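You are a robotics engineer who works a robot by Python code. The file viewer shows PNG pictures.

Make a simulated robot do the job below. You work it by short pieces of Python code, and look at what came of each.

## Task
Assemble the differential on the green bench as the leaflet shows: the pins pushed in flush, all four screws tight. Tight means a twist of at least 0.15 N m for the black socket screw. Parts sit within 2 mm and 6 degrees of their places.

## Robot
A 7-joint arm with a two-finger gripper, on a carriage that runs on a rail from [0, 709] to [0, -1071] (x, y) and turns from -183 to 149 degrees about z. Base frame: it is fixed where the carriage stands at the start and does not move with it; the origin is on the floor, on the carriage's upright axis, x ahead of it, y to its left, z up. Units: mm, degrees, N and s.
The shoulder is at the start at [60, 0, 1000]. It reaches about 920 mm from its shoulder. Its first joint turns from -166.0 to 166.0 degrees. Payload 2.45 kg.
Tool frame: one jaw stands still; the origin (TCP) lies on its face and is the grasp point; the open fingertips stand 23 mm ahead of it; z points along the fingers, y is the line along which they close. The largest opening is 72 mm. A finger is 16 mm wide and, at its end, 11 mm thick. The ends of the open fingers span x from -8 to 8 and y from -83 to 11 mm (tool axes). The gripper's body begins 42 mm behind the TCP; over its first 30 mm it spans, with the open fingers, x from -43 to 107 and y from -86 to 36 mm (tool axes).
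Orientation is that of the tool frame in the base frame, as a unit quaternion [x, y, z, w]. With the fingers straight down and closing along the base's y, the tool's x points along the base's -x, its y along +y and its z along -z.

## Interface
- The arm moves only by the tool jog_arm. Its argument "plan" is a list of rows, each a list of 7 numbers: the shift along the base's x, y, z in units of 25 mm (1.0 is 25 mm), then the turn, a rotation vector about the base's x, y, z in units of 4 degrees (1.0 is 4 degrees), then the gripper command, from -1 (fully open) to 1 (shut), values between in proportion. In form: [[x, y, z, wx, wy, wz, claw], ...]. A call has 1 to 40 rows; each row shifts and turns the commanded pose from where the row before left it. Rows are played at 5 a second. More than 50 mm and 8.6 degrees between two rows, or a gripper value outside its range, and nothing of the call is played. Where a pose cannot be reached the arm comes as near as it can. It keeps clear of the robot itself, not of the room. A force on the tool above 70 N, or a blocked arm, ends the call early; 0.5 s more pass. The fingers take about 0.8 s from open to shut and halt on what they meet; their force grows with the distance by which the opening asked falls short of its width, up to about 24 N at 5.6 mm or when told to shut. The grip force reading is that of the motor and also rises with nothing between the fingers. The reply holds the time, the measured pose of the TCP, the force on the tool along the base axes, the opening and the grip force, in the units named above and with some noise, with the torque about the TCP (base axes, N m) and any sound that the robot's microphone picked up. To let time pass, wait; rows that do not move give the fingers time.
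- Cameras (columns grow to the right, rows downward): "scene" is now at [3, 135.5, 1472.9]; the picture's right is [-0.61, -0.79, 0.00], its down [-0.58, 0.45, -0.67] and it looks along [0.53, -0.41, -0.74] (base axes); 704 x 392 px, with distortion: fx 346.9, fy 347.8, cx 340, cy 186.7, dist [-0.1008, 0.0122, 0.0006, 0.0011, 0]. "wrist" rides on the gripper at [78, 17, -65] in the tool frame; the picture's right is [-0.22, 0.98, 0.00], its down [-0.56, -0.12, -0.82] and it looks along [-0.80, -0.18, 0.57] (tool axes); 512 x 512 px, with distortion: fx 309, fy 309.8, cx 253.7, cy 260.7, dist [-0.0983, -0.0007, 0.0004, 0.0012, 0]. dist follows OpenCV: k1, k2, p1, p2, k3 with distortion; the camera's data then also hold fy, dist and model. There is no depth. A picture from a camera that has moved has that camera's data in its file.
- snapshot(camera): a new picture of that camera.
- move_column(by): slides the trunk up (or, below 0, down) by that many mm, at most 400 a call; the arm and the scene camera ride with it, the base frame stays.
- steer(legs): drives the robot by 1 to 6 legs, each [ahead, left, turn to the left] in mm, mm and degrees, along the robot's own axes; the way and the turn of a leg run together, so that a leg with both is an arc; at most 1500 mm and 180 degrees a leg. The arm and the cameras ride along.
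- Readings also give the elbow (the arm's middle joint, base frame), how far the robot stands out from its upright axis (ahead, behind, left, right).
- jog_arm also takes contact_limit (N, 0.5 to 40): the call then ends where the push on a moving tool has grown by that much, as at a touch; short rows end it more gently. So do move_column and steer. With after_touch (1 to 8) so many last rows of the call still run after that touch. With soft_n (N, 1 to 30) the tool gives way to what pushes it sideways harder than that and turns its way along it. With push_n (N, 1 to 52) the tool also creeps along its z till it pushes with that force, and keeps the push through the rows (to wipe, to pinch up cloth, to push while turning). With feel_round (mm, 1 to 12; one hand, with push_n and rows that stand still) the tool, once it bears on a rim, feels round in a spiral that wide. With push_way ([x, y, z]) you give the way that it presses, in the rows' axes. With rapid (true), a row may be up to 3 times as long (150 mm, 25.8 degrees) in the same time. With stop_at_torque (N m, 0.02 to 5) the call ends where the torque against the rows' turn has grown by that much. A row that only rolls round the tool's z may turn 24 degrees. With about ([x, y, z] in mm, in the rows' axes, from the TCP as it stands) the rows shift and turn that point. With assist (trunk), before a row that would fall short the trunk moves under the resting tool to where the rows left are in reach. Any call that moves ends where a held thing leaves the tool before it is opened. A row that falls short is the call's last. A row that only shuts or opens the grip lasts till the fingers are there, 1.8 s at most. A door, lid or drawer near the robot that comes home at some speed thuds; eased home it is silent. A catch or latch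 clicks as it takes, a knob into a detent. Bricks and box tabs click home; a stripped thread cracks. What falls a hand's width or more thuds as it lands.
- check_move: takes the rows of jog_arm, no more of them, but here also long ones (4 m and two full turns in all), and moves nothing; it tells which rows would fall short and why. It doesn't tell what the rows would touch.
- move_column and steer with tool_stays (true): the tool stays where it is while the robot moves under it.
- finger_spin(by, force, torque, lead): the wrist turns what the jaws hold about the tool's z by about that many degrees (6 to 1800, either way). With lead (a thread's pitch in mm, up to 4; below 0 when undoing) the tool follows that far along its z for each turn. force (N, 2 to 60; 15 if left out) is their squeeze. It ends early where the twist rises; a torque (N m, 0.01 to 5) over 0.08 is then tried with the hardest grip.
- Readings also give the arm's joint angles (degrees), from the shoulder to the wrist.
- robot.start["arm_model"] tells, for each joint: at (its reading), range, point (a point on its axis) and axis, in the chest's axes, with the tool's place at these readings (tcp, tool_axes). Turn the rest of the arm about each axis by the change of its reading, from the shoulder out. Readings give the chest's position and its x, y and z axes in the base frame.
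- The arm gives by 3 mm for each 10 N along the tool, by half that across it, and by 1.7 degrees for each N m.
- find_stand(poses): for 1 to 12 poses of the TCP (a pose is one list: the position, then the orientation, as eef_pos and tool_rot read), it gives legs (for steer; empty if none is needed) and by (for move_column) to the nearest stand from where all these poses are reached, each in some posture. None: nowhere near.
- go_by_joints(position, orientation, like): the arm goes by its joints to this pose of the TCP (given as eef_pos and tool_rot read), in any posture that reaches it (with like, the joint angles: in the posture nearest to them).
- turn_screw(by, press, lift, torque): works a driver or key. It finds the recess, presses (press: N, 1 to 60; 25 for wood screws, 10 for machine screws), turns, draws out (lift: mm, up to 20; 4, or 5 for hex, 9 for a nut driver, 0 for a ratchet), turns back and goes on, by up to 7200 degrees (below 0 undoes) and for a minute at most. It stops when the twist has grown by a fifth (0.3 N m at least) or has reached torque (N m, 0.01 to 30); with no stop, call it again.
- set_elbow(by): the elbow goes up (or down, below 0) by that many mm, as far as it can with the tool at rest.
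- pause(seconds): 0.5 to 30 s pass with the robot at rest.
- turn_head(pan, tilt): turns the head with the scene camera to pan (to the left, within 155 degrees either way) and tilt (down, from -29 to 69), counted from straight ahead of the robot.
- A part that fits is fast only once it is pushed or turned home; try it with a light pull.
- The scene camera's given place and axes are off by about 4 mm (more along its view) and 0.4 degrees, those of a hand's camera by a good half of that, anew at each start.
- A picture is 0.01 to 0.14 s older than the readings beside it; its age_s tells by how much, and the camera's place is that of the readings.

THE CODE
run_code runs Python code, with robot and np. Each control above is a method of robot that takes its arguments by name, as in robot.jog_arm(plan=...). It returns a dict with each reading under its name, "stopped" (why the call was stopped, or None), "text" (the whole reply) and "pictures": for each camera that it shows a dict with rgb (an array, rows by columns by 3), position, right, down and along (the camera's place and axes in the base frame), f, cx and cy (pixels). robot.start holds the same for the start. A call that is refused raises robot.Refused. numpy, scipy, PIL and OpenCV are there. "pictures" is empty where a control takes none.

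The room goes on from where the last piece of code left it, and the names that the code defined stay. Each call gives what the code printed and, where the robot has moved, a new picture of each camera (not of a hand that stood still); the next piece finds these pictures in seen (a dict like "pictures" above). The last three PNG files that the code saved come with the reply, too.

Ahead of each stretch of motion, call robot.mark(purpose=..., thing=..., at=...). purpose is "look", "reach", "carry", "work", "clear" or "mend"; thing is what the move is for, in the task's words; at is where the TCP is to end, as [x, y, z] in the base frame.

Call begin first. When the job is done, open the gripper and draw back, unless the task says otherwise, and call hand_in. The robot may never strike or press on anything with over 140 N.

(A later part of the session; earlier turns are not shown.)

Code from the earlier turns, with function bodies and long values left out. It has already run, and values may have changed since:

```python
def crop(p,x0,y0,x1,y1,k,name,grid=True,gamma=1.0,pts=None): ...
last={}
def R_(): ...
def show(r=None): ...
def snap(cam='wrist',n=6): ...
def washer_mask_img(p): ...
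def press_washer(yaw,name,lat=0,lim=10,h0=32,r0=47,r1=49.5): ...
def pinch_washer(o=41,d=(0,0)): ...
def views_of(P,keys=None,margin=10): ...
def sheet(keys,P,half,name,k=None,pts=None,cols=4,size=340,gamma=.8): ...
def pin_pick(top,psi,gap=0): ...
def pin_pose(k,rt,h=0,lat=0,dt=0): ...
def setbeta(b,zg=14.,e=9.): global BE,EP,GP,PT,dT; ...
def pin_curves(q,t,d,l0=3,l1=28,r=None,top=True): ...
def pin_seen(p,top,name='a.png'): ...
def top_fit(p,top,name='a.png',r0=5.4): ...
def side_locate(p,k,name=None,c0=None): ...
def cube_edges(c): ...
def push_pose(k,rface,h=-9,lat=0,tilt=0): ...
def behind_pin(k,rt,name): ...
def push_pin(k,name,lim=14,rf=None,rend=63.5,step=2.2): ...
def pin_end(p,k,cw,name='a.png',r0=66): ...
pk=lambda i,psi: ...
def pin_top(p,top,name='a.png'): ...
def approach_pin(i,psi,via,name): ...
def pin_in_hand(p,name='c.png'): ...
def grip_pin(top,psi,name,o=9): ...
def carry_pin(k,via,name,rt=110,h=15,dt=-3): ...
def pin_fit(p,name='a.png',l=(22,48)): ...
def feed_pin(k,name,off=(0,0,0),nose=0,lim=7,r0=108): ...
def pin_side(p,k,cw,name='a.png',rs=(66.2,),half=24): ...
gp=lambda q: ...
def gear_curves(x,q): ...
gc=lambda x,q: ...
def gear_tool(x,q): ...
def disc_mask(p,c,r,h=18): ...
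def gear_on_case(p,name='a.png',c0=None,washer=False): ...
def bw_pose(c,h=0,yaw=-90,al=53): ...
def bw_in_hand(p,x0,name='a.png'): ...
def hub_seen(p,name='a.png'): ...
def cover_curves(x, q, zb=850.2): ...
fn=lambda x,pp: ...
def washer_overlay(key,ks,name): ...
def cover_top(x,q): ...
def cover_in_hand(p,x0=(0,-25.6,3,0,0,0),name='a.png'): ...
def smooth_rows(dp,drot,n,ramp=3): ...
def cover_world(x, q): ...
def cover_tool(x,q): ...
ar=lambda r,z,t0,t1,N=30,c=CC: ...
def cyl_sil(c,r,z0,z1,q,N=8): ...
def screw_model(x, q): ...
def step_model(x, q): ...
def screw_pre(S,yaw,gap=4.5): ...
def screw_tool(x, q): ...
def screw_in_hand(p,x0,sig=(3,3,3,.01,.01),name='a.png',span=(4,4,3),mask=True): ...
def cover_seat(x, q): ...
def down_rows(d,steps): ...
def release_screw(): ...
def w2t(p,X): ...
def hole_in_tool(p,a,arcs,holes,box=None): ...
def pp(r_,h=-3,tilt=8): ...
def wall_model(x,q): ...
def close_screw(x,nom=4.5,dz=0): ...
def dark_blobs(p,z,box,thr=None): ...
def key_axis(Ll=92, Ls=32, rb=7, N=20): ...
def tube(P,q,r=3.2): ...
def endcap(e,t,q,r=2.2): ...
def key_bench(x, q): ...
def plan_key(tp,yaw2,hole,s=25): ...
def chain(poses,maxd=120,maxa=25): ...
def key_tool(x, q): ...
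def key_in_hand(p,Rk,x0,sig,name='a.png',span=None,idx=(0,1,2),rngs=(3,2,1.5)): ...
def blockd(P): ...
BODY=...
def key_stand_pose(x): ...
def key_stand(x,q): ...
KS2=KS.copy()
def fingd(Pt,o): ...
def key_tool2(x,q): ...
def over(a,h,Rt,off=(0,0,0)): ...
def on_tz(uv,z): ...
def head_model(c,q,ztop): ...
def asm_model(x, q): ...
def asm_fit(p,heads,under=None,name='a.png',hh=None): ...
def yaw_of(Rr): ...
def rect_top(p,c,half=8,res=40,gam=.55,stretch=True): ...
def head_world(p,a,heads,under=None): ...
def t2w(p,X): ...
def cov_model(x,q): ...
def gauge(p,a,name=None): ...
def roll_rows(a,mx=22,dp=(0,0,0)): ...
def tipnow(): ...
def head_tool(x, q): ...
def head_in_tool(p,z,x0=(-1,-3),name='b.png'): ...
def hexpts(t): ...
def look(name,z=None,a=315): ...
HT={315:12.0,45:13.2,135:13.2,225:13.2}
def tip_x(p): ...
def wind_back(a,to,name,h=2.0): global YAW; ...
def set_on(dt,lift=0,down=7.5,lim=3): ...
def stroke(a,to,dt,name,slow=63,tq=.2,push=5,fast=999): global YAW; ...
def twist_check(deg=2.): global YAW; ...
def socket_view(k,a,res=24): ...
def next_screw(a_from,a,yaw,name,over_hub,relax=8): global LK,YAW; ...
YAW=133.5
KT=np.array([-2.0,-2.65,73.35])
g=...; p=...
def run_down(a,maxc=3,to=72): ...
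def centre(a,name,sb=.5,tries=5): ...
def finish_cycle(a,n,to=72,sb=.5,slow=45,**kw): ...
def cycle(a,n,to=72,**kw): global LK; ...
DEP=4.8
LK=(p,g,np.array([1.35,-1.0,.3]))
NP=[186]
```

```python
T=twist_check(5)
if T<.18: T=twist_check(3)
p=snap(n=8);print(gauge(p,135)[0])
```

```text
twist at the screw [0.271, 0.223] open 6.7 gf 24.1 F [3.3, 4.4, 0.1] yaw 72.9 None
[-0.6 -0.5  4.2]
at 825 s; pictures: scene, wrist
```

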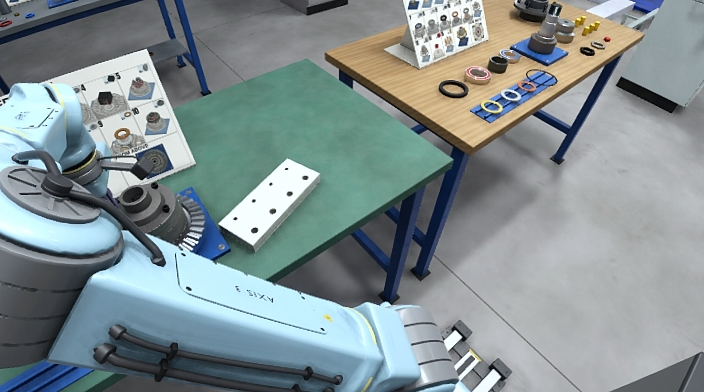

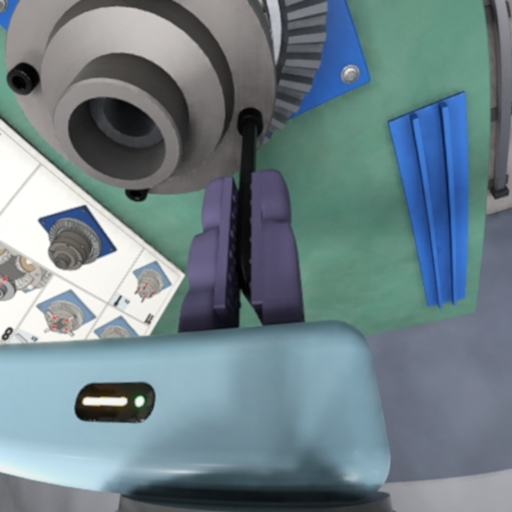

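```python
HT[45]=14.0;HT[225]=14.0;KT[:2]=(-1.7,-2.5);YAW=72.9
p,g,o=next_screw(135,45,382,'w188',False,relax=9)
```

```text
lifted [-0.2 -0.2 14.9] open 6.2 gf 23.5 tip y clearance 5.5 rows 37
t 833.9 F [0.4, -0.4, -0.5] None 
 tip [ 0.2 -0.5 17.4] head-tip [0.8 0.  3.4]
t 833.9 pos [595.6, -460.9, 1057.8] z [0.0, -0.002, -1.0] y [-0.365, 0.931, -0.002] F [0.4, -0.4, -0.5] T [-0.02, 0.03, 0.05] open 6.0 gf 23.8 stop None
   q [-28.0, 36.2, -7.0, 72.8, -151.1, -84.8, -155.9] elbow [301.0, -574.6, 1306.6] sound None
at 834 s; pictures: scene, wrist, b.png
```

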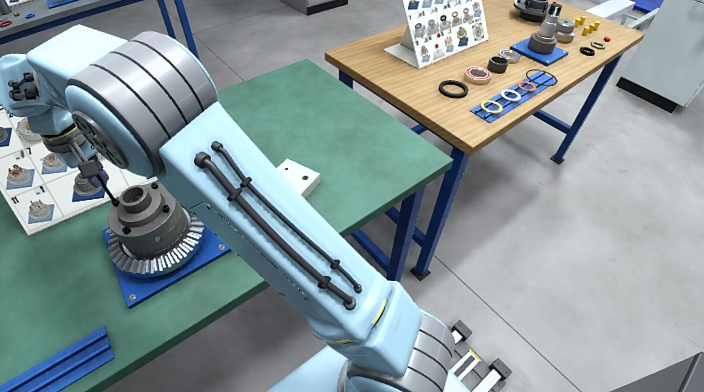

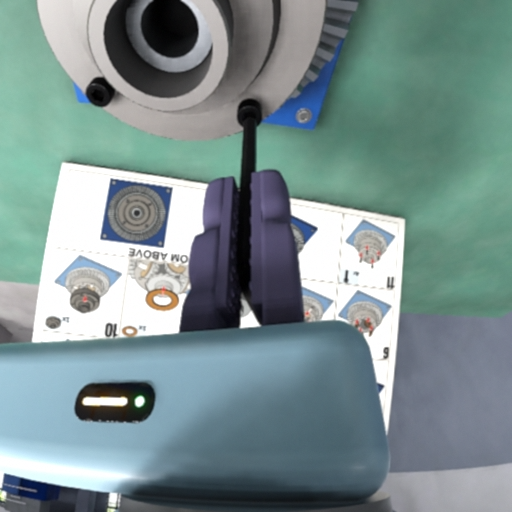

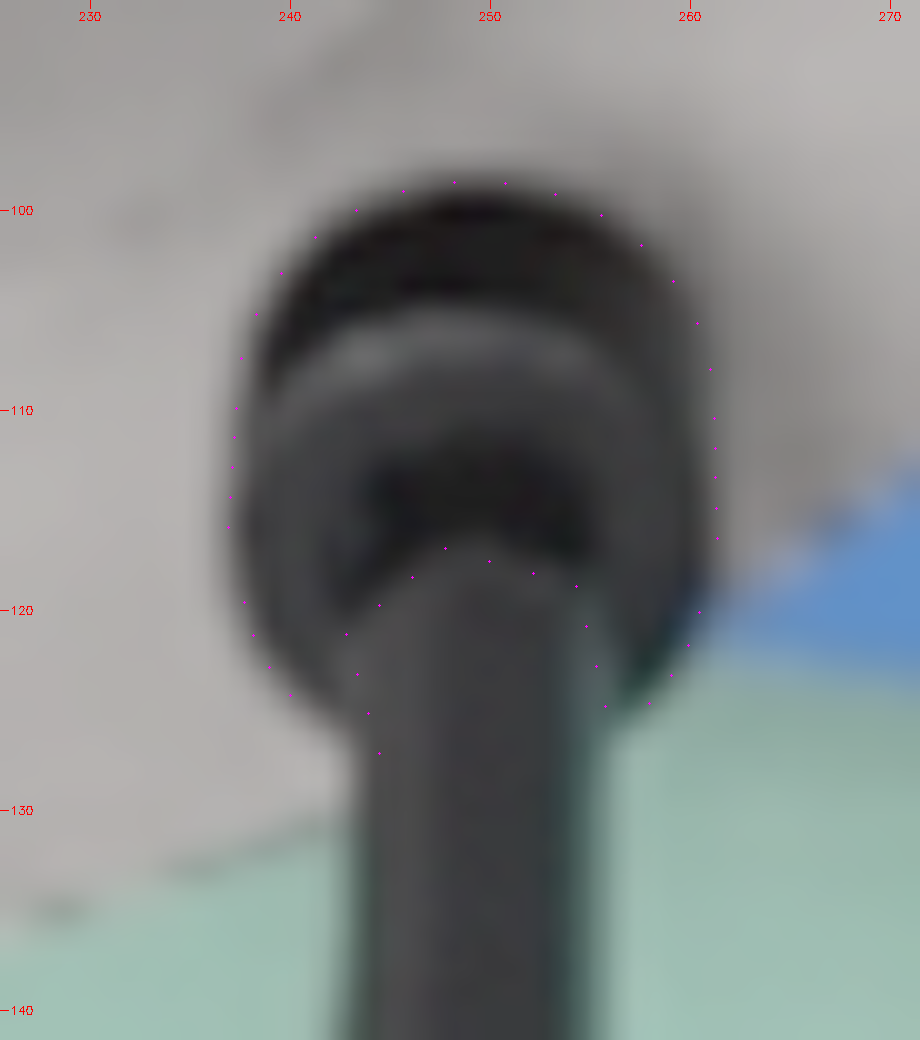

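```python
KT[:2]=(-1.6,-2.4)
s=finish_cycle(45,189,sb=.9,slow=63)
NP=[190]
if s and not last['stopped']: run_down(45,1)
```

```text
t 835.5 F [-0.1, -0.1, 0.1] stopped in row 6: the force on the tool changed by as much as was asked; the commanded pose now lies on the row's line, as far along as the tool got 
 tip [-0.8 -0.8 12.7] head-tip [-0.1  0.1 -1.3]
t 841.1 F [-0.4, -1.4, 3.7] T [-0.08, 0.03, 0.02] open 6.0 None None yaw 72 
 tip [-0.5 -0.7  7.3] head [-1.6 -2.4 68.5] q [-53.4, 47.5, -58.7, 74.4, -111.3, -95.1, 133.8]
 => head height 12.1 seated True KT [-1.67, -2.44, 73.35]
-- to go 1085 deg
t 845.3 F [-0.7, -0.6, 0.0] None 
 tip [-0.5 -0.7 14.2] head-tip [-0.2  0.1  2.1]
t 847.2 F [1.0, -0.2, 0.3] stopped in row 6: the force on the tool changed by as much as was asked; the commanded pose now lies on the row's line, as far along as the tool got 
 tip [-0.5 -0.5  7.8] head-tip [-0.2 -0.2 -4.3]
t 851.9 F [1.7, 1.6, 3.5] T [0.04, -0.05, -0.04] open 6.0 None None yaw 72 
 tip [-0.6  0.3  6.1] head [-0.8 -2.7 68.5] q [-53.6, 47.5, -58.8, 74.7, -111.3, -94.7, 133.2]
 => head height 10.9 seated True KT [-1.32, -2.61, 73.35]
at 852 s; pictures: scene, wrist, b.png
```

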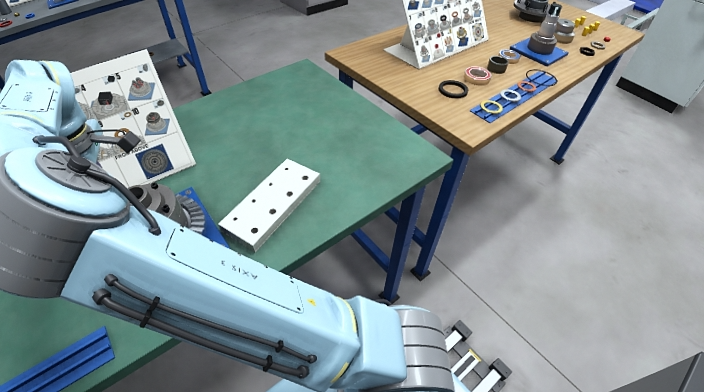

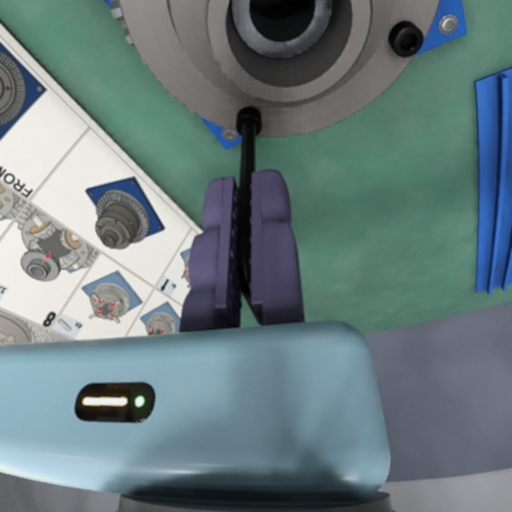

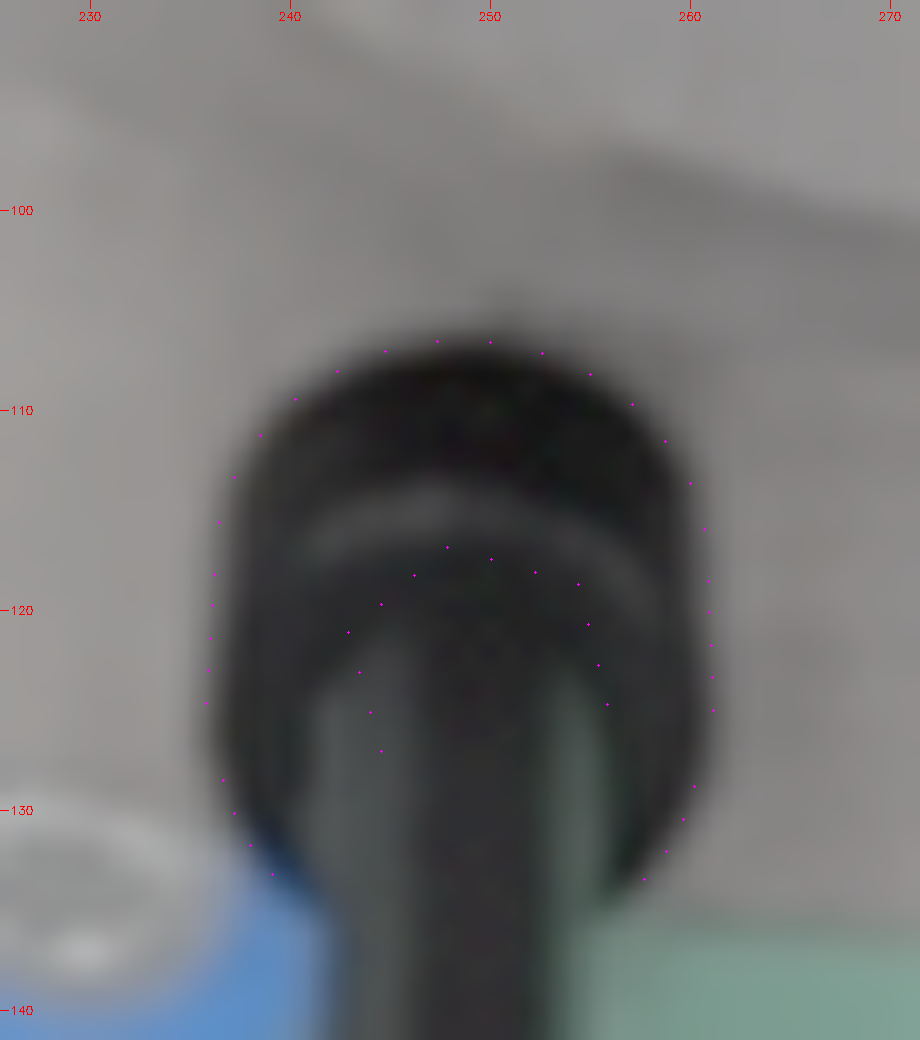

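```python
def run_down(a,maxc=3,to=72,end=3.85):
    for i in range(maxc):
        rem=(HT[a]-DEP-end)/1.25*360;fast=999 if rem>YAW+305-to+70 else max(rem-90,0)
        print('-- to go',round(rem),'deg')
        s=cycle(a,NP[0],to=to,fast=fast);NP[0]+=1
        if not s or last['stopped']: return s
    return s
run_down(45,3)
```

```text
-- to go 660 deg
t 856.1 F [-0.6, -1.0, 0.4] None 
 tip [-1.6 -0.2 13.7] head-tip [-1.2 -0.9  2.8]
t 857.4 F [-0.8, 0.3, -0.2] stopped in row 4: the force on the tool changed by as much as was asked; the commanded pose now lies on the row's line, as far along as the tool got 
 tip [-1.1 -0.2 11.6] head-tip [-0.7 -0.6  0.7]
t 859.0 F [0.2, 0.4, 0.2] stopped in row 5: the force on the tool changed by as much as was asked; the commanded pose now lies on the row's line, as far along as the tool got 
 tip [-0.7  0.4 11.6] head-tip [-0.1 -1.1  0.6]
t 860.7 F [-0.2, 0.1, 0.3] stopped in row 6: the force on the tool changed by as much as was asked; the commanded pose now lies on the row's line, as far along as the tool got 
 tip [-0.7 -1.4 11.7] head-tip [-0.8  0.6  0.7]
t 862.3 F [0.0, 0.4, -1.2] stopped in row 6: the force on the tool changed by as much as was asked; the commanded pose now lies on the row's line, as far along as the tool got 
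 tip [ 0.  -0.7 10.3] head-tip [ 0.1  0.2 -0.6]
t 867.6 F [-2.6, -1.4, 4.0] T [-0.07, 0.18, -0.02] open 6.0 None None yaw 72 
 tip [-0.4 -0.8  5. ] head [-1.5 -2.2 68.5] q [-53.5, 47.8, -58.8, 74.3, -111.4, -95.1, 133.9]
 => head height 9.8 seated True KT [-1.49, -2.48, 73.35]
-- to go 322 deg
t 871.8 F [-0.2, 0.1, -0.6] None 
 tip [ 0.4 -1.  12.4] head-tip [0.4 0.5 2.6]
t 873.3 F [-0.3, 0.2, -0.2] stopped in row 5: the force on the tool changed by as much as was asked; the commanded pose now lies on the row's line, as far along as the tool got 
 tip [-0.   0.  10.5] head-tip [ 0.3 -0.6  0.8]
t 879.1 F [-1.7, -0.5, 4.0] T [-0.03, 0.07, 0.0] open 6.0 None None yaw 72 
 tip [-0.5 -0.3  4.2] head [-1.3 -2.4 68.5] q [-53.6, 47.7, -58.9, 74.7, -111.3, -94.5, 133.2]
 => head height 9.0 seated True KT [-1.46, -2.48, 73.35]
-- to go 106 deg
t 883.4 F [0.3, 0.0, -0.8] None 
 tip [ 0.6 -0.1 11.3] head-tip [ 1.  -0.2  2.3]
t 885.5 F [0.3, 0.2, -0.2] stopped in row 7: the force on the tool changed by as much as was asked; the commanded pose now lies on the row's line, as far along as the tool got 
 tip [-0.4 -0.6  4.7] head-tip [-0.1 -0.1 -4.3]
t 891.8 F [0.3, 0.4, 0.9] T [0.01, -0.04, 0.07] open 6.4 stopped in row 29: the torque grew by the amount asked; the commanded pose is now the measured one None yaw 125.6 
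 tip [-1.2  0.6  3.4] head [-0.2 -2.4 68.5] q [-51.4, 45.4, -53.1, 74.9, -117.0, -91.5, 80.6]
 => head height 8.2 seated True KT [-0.91, -2.49, 73.35]
at 892 s; pictures: scene, wrist, b.png
```

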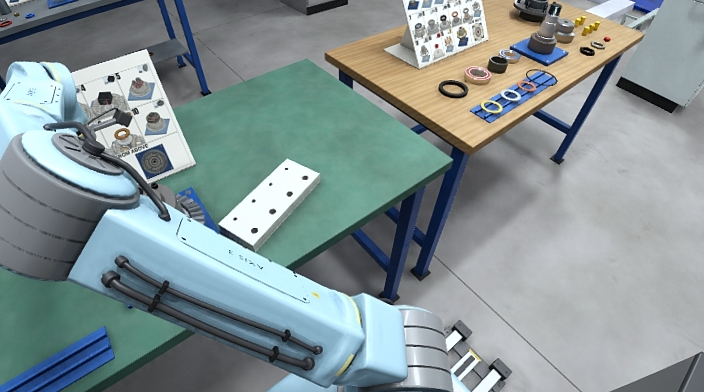

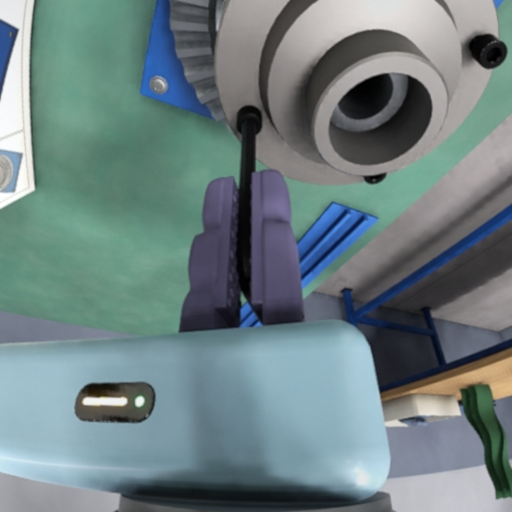

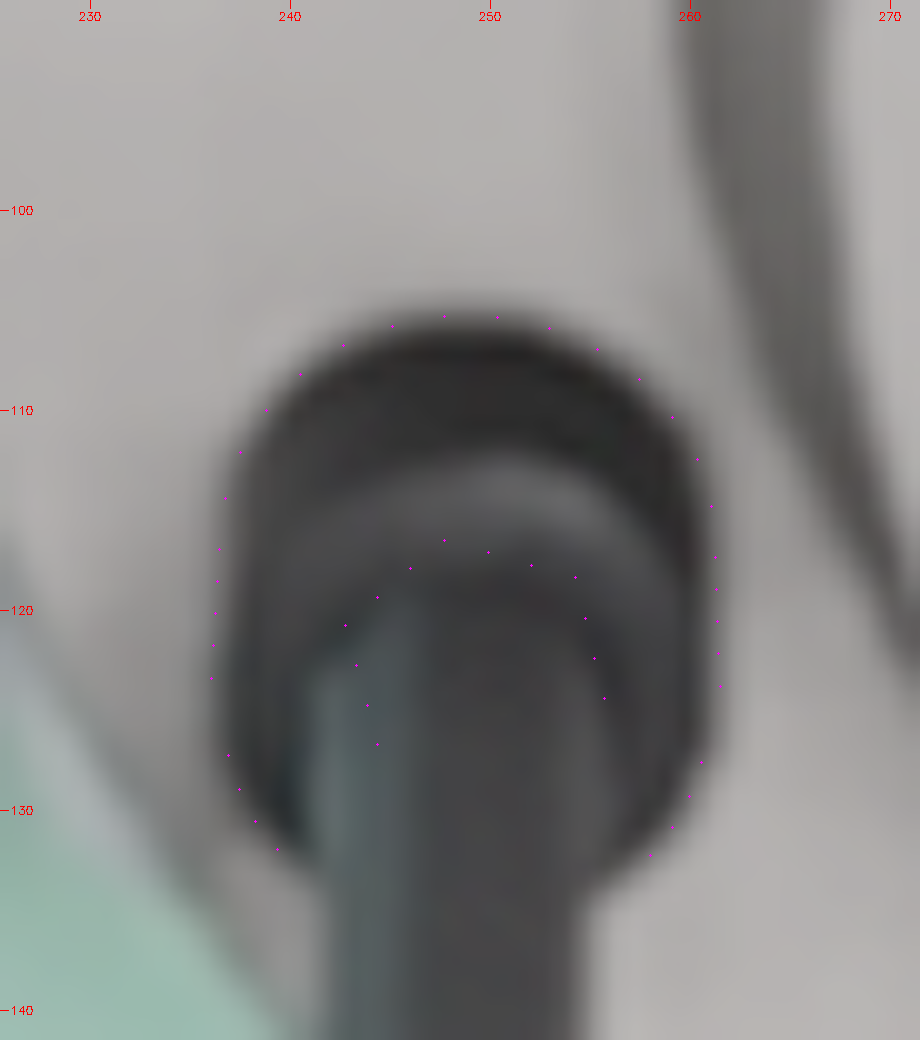

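```python
T=twist_check(5)
if T<.18: T=twist_check(3)
if T>=.18:
    YAW=yaw_of(R_())%360;KT[:2]=(-.6,-2.5)
    p,g,o=next_screw(45,225,389,'w194',True,relax=9)
```

```text
twist at the screw [0.198, 0.249] open 7.0 gf 23.9 F [-0.7, -0.3, 1.3] yaw 120.7 None
lifted [ 0.  -0.4 13.2] open 6.4 gf 23.4 tip y clearance 5.4 rows 32
t 900.7 F [0.7, -0.4, -1.2] None 
 tip [-2.1 -0.4 17.5] head-tip [-0.7 -0.8  3.5]
t 900.7 pos [517.9, -538.0, 1058.4] z [0.001, 0.004, -1.0] y [-0.477, 0.879, 0.003] F [0.7, -0.4, -1.2] T [0.02, -0.03, -0.01] open 6.1 gf 24.0 stop None
   q [-25.9, 21.7, -8.7, 97.8, -156.5, -71.3, -172.8] elbow [227.6, -624.9, 1363.4] sound None
at 901 s; pictures: scene, wrist, b.png
```

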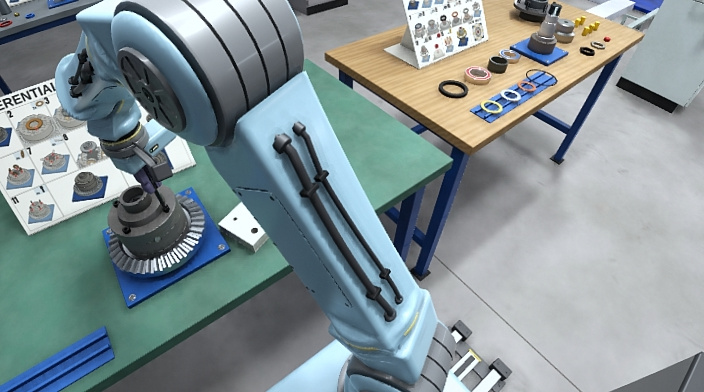

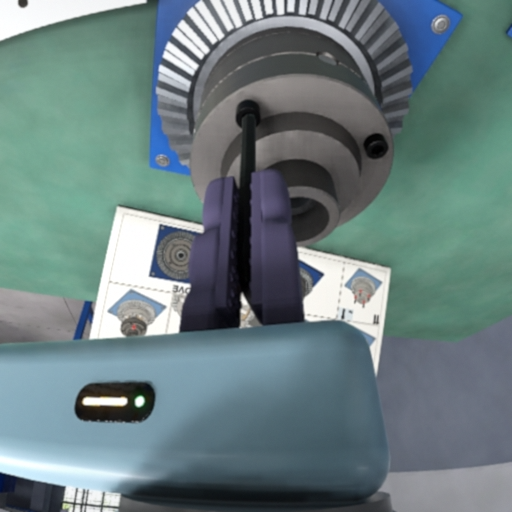

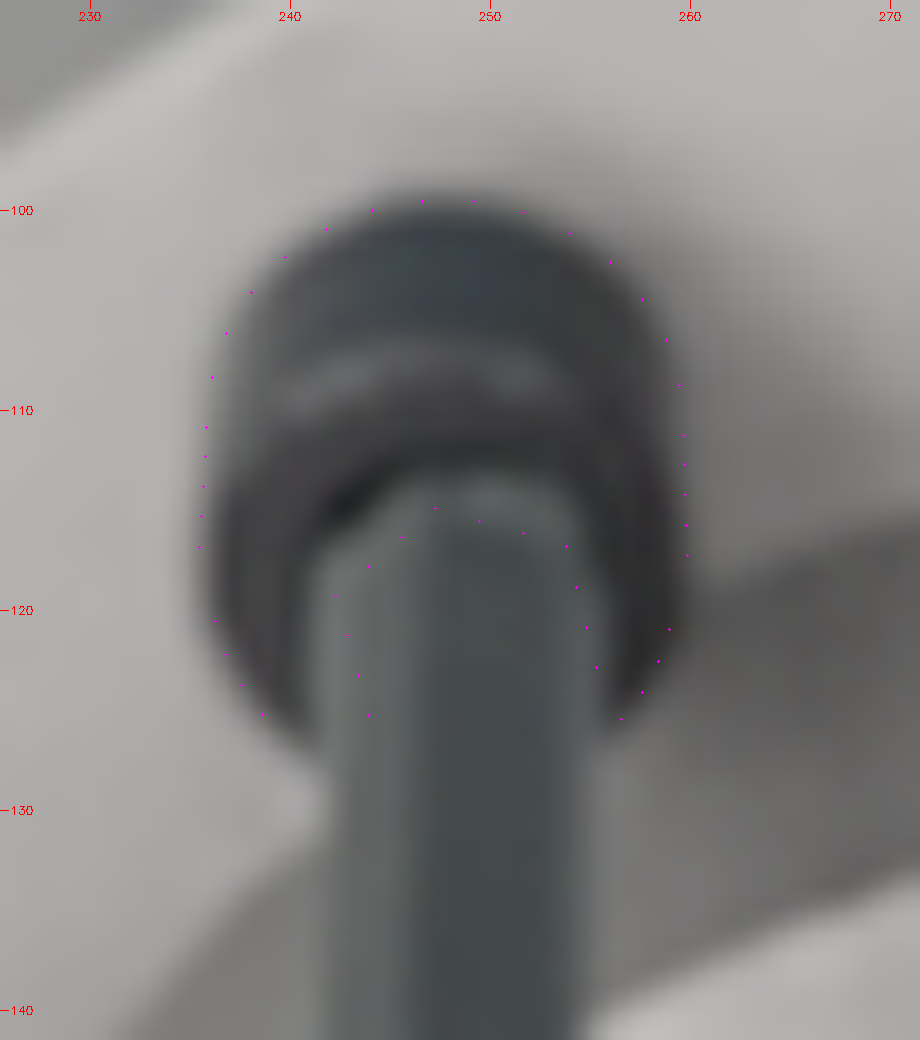

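```python
KT[:2]=(.35,-2.6);LK=(p,g,np.array([-1.65,-.7,3.5]))
s=finish_cycle(225,195,to=60,sb=1.3,slow=63)
NP=[196]
if s and not last['stopped']: run_down(225,1,to=60)
```

```text
t 902.4 F [0.6, -0.1, 0.0] None 
 tip [-1.2 -0.9  9.9] head-tip [-0.1 -0.1 -4.1]
t 907.4 F [0.2, -0.3, 6.5] T [-0.03, -0.06, 0.02] open 6.1 None None yaw 60 
 tip [-0.8 -0.5  7.6] head [ 0.7 -2.6 68.5] q [-64.3, 39.4, -70.6, 98.7, -116.2, -84.1, 128.8]
 => head height 12.4 seated True KT [0.44, -2.68, 73.35]
-- to go 1073 deg
t 911.7 F [0.2, 0.5, 0.6] None 
 tip [-0.7  1.4 14.9] head-tip [ 0.3 -2.2  2.5]
t 913.1 F [-1.0, -0.5, 0.2] stopped in row 5: the force on the tool changed by as much as was asked; the commanded pose now lies on the row's line, as far along as the tool got 
 tip [-2.1 -1.2 12.6] head-tip [-1.2  0.5  0.3]
t 915.3 F [-0.1, 0.5, 1.4] stopped in row 8: the force on the tool changed by as much as was asked; the commanded pose now lies on the row's line, as far along as the tool got 
 tip [-0.8 -0.9  7.8] head-tip [ 0.1  0.3 -4.5]
t 920.2 F [1.6, 0.2, 2.4] T [0.05, -0.08, 0.02] open 6.1 None None yaw 60 
 tip [-0.7 -0.5  6.3] head [ 0.7 -2.6 68.5] q [-63.6, 38.6, -68.8, 98.6, -118.1, -83.1, 129.5]
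 => head height 11.1 seated True KT [0.49, -2.71, 73.35]
at 920 s; pictures: scene, wrist, b.png
```

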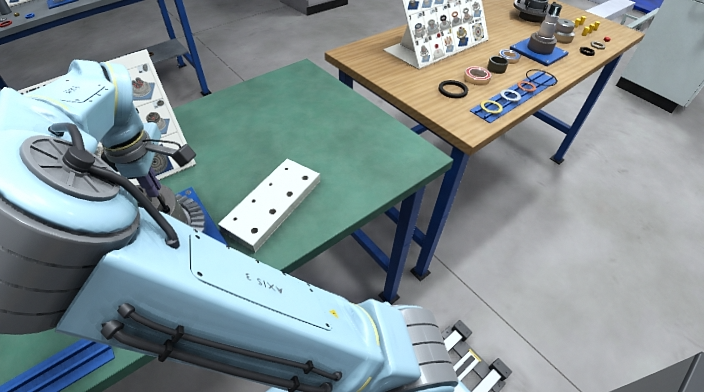

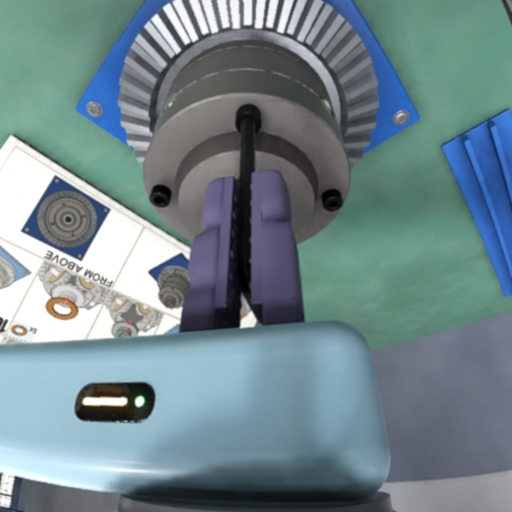

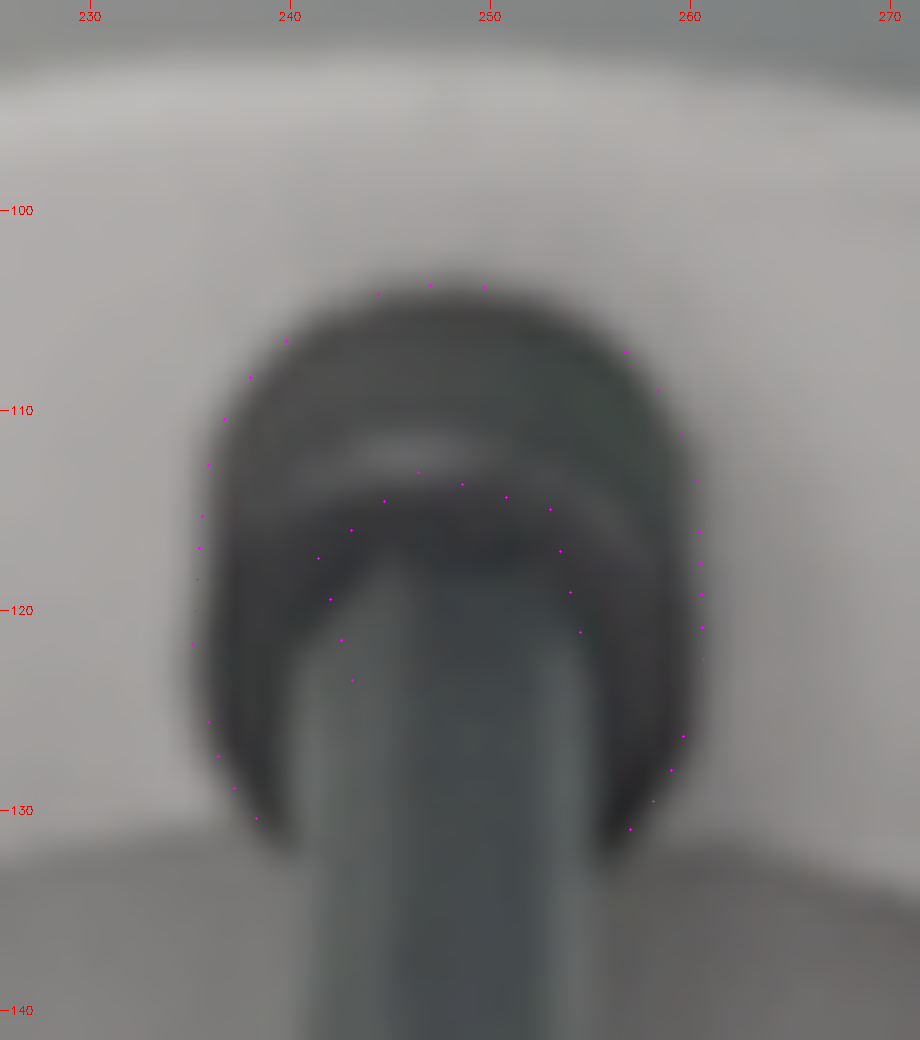

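```python
s=run_down(225,3,to=60,end=3.65)
if s and last['stopped']:
    T=twist_check(5)
    if T<.18: T=twist_check(3)
```

```text
-- to go 767 deg
t 924.4 F [0.1, 1.0, 0.2] None 
 tip [-1.1 -1.3 14.1] head-tip [-0.5  0.5  3. ]
t 925.9 F [0.5, 1.2, 1.2] stopped in row 5: the force on the tool changed by as much as was asked; the commanded pose now lies on the row's line, as far along as the tool got 
 tip [-1.1 -1.4 11.3] head-tip [-0.4  0.8  0.1]
t 928.2 F [0.1, -0.5, 0.3] stopped in row 8: the force on the tool changed by as much as was asked; the commanded pose now lies on the row's line, as far along as the tool got 
 tip [-0.8 -0.9  6.5] head-tip [-0.   0.3 -4.6]
t 933.0 F [0.2, 0.3, 5.3] T [0.04, -0.02, 0.04] open 6.1 None None yaw 60 
 tip [-0.5 -0.5  5.2] head [ 0.7 -2.4 68.5] q [-63.2, 38.0, -67.7, 98.8, -119.1, -82.1, 129.7]
 => head height 10.0 seated True KT [0.51, -2.63, 73.35]
-- to go 433 deg
t 937.4 F [0.3, -0.2, 0.1] None 
 tip [-0.5 -0.  14.2] head-tip [ 0.2 -0.7  4.3]
t 938.9 F [0.1, -0.9, 0.5] stopped in row 5: the force on the tool changed by as much as was asked; the commanded pose now lies on the row's line, as far along as the tool got 
 tip [-0.1 -0.8 10.4] head-tip [0.7 0.1 0.5]
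t 944.2 F [-3.0, -0.7, 3.3] T [-0.02, 0.13, 0.0] open 6.1 None None yaw 60 
 tip [-0.8 -1.1  4.3] head [ 0.2 -2.3 68.5] q [-62.6, 37.9, -66.9, 98.5, -119.6, -82.3, 130.5]
 => head height 9.1 seated True KT [0.27, -2.5, 73.35]
-- to go 193 deg
t 948.4 F [-1.1, 0.3, -0.3] None 
 tip [-0.  -1.1 12.4] head-tip [0.7 0.4 3.3]
t 949.9 F [-0.1, -0.1, 0.2] stopped in row 5: the force on the tool changed by as much as was asked; the commanded pose now lies on the row's line, as far along as the tool got 
 tip [-1.  -0.7  8.7] head-tip [-0.2  0.  -0.5]
t 955.4 F [-1.1, -0.5, 0.3] T [-0.03, 0.0, -0.04] open 6.6 stopped in row 25: the torque grew by the amount asked; the commanded pose is now the measured one None yaw 136.8 
 tip [-0.5 -0.8  4.1] head [ 0.2 -2.4 68.5] q [-55.9, 30.8, -53.0, 99.2, -132.1, -75.0, 58.7]
 => head height 8.9 seated True KT [0.15, -2.48, 73.35]
twist at the screw [0.222, 0.221] open 6.5 gf 22.9 F [0.1, -0.6, -1.0] yaw 132.4 None
at 956 s; pictures: scene, wrist, b.png
```

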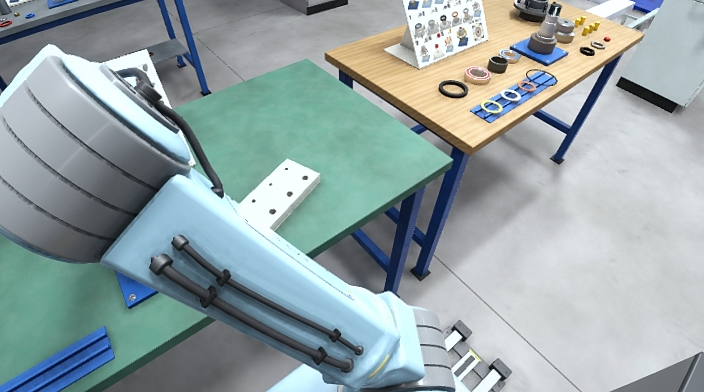

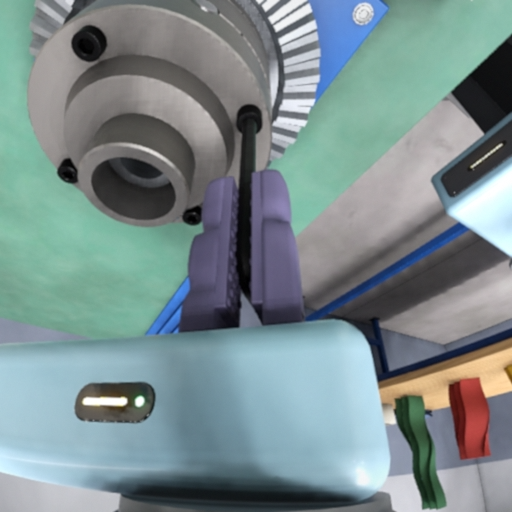

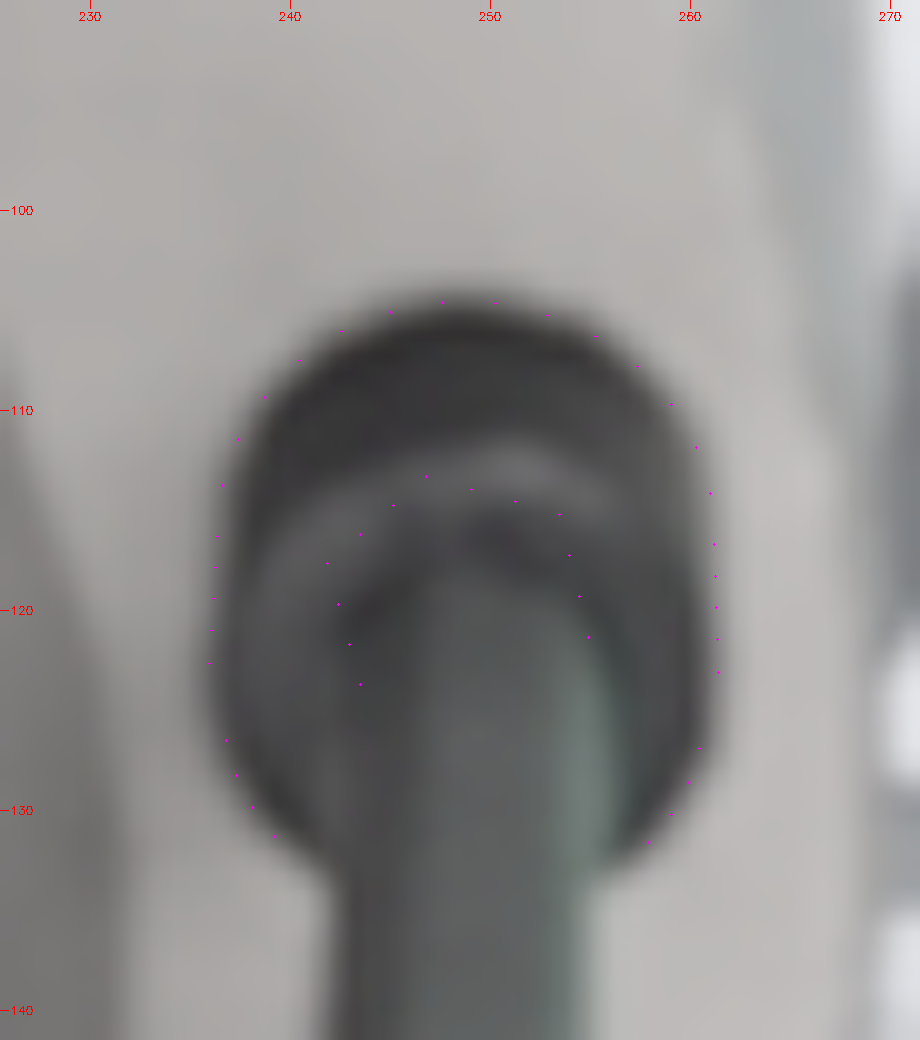

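```python
import inspect
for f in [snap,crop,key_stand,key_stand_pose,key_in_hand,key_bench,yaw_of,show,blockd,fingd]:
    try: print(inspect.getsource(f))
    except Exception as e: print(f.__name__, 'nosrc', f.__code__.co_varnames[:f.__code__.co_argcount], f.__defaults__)
print(KS2)
print(BODY if not callable(BODY) else 'fn')
from PIL import Image
s=robot.snapshot(camera='scene')['pictures']['scene'];w=robot.snapshot(camera='wrist')['pictures']['wrist']
Image.fromarray(s['rgb']).resize((1408,784),Image.LANCZOS).save('s.png');Image.fromarray(w['rgb']).resize((1024,1024),Image.LANCZOS).save('w.png')
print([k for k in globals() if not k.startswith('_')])
```

```text
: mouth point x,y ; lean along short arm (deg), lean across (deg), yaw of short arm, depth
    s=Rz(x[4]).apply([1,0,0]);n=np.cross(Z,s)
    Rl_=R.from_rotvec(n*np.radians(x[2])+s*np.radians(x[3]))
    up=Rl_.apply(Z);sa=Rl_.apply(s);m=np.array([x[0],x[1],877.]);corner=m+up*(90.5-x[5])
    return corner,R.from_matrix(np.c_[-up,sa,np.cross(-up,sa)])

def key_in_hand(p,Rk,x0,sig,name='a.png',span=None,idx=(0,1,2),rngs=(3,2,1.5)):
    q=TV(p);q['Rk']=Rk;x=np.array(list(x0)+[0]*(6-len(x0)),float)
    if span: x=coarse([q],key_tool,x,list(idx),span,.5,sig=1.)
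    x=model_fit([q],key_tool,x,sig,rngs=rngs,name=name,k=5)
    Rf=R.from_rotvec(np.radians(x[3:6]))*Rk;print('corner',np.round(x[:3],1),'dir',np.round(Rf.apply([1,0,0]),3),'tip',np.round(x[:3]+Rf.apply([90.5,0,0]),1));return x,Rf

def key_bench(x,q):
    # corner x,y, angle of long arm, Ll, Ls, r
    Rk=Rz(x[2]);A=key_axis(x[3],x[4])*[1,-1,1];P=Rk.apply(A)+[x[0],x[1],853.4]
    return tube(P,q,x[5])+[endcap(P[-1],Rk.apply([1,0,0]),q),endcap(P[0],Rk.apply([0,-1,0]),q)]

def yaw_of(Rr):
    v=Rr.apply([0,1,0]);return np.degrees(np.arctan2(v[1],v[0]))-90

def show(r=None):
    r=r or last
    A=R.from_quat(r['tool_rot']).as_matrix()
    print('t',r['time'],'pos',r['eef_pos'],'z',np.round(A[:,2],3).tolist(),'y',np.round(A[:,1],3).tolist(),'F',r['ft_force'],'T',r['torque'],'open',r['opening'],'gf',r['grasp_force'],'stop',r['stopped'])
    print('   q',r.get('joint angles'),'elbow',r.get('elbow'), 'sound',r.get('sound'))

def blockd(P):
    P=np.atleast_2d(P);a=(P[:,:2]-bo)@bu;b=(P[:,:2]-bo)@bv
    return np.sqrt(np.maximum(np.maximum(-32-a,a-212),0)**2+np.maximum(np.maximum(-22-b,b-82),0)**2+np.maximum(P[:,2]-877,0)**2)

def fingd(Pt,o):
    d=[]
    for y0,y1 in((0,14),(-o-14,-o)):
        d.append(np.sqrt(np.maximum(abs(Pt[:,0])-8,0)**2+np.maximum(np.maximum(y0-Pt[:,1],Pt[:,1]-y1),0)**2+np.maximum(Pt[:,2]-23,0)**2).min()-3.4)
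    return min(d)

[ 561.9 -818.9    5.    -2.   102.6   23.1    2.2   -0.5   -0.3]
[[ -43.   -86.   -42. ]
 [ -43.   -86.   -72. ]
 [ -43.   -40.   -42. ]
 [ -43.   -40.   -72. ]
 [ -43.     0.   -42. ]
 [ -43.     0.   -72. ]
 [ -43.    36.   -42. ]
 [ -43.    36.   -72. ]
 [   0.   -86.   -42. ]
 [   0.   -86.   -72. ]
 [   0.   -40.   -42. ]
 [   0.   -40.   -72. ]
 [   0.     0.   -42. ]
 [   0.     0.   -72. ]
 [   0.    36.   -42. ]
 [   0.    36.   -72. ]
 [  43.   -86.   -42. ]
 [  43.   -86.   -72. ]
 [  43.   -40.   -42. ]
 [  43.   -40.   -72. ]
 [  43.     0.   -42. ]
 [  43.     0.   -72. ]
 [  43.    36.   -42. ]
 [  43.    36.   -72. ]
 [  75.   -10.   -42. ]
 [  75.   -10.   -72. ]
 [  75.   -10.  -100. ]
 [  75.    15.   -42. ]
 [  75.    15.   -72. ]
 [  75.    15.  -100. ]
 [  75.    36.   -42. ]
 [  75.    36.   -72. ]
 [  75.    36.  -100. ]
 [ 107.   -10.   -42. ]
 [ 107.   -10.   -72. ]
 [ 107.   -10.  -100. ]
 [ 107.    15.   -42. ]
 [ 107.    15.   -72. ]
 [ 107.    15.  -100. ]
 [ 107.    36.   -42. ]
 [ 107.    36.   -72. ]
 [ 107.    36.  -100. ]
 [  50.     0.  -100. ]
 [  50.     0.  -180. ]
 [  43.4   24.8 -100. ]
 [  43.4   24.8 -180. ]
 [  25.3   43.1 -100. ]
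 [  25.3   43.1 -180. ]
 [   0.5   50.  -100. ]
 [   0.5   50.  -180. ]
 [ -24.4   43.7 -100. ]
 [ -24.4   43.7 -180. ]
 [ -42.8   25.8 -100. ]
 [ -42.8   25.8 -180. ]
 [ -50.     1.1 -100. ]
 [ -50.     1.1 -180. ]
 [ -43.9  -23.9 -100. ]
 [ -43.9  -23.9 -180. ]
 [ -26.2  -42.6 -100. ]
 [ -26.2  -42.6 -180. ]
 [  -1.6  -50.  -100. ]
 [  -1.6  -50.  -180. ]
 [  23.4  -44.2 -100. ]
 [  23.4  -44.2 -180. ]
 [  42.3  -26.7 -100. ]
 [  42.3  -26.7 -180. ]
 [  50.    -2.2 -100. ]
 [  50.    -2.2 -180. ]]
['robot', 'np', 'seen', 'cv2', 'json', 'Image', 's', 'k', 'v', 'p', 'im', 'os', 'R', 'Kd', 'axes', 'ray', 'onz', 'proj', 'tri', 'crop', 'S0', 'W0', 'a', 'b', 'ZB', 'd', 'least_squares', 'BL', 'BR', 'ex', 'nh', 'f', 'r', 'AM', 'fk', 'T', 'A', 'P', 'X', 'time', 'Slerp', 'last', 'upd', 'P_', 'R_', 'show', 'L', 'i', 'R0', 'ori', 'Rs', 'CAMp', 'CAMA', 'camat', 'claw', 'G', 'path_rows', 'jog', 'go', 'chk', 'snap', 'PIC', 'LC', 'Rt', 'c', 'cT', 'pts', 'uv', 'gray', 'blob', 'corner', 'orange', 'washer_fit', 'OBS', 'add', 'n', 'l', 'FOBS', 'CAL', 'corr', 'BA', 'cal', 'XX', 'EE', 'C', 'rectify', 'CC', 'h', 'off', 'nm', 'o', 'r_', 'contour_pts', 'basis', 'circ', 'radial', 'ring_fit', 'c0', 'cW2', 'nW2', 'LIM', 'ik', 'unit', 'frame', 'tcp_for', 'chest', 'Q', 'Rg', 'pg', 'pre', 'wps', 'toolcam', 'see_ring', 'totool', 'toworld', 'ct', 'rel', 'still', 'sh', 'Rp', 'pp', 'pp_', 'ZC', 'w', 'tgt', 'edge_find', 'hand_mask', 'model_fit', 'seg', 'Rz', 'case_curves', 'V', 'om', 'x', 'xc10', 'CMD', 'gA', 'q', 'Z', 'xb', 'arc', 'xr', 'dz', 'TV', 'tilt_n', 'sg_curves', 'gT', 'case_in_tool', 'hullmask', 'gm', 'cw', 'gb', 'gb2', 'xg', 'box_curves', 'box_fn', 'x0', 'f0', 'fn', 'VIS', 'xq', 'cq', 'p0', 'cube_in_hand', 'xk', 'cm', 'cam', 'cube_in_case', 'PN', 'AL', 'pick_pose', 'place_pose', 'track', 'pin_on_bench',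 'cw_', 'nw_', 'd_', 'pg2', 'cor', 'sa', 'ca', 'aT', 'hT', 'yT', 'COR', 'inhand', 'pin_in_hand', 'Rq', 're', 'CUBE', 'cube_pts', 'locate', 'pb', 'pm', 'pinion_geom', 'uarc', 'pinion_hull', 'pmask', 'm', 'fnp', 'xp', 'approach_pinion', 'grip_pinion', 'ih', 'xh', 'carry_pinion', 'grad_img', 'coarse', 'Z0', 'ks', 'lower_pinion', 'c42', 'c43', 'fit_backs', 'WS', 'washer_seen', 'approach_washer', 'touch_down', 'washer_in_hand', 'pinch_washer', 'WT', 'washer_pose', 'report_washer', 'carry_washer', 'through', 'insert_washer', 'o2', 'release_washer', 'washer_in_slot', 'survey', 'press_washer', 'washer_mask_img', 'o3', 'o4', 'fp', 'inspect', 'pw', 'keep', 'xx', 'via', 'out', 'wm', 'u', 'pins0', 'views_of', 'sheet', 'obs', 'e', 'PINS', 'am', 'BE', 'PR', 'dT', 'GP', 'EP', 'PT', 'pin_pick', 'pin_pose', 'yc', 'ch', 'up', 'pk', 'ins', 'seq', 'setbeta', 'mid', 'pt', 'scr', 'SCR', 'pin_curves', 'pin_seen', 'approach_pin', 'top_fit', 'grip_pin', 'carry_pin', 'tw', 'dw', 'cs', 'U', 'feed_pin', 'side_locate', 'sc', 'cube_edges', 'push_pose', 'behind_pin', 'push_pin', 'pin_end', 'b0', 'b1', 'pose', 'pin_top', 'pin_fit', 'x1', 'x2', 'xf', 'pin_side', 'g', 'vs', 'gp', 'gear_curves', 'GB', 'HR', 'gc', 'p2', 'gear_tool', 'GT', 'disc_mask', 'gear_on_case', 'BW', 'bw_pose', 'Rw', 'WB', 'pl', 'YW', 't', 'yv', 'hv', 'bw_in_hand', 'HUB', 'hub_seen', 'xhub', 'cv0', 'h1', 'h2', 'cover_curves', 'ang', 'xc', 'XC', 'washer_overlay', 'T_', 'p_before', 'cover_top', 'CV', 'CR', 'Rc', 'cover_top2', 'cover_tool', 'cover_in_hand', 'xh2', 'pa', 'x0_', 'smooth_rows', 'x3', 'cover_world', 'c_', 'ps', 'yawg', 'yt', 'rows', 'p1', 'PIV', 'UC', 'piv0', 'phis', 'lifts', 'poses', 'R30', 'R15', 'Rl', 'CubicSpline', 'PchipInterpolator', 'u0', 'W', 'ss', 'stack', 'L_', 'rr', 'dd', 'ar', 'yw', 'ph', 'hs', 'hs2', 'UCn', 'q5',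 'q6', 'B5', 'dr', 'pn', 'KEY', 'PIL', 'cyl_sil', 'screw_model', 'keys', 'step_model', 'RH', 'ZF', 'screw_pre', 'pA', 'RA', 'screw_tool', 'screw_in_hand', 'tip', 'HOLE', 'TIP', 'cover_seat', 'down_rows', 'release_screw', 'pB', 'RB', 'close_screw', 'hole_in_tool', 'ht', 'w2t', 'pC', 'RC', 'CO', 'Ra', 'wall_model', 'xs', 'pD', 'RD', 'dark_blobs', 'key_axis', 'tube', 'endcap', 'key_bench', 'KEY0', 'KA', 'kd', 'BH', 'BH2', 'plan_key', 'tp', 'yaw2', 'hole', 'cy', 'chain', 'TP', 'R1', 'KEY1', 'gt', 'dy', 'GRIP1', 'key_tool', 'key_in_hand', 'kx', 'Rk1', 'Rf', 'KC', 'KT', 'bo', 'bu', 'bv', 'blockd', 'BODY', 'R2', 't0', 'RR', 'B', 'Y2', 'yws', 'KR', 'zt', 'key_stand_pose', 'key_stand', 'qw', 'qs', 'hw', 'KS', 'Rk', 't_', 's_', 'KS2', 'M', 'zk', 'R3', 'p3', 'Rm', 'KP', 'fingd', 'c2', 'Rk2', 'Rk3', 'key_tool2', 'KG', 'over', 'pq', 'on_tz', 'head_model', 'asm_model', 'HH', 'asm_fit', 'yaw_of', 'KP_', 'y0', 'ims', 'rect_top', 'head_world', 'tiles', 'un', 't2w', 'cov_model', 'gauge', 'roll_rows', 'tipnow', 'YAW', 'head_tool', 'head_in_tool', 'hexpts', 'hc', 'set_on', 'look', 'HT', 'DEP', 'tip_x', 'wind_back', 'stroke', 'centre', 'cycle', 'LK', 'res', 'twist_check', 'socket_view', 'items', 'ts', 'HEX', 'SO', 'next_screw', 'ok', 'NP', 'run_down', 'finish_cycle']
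at 956 s; pictures: s.png, w.png
```

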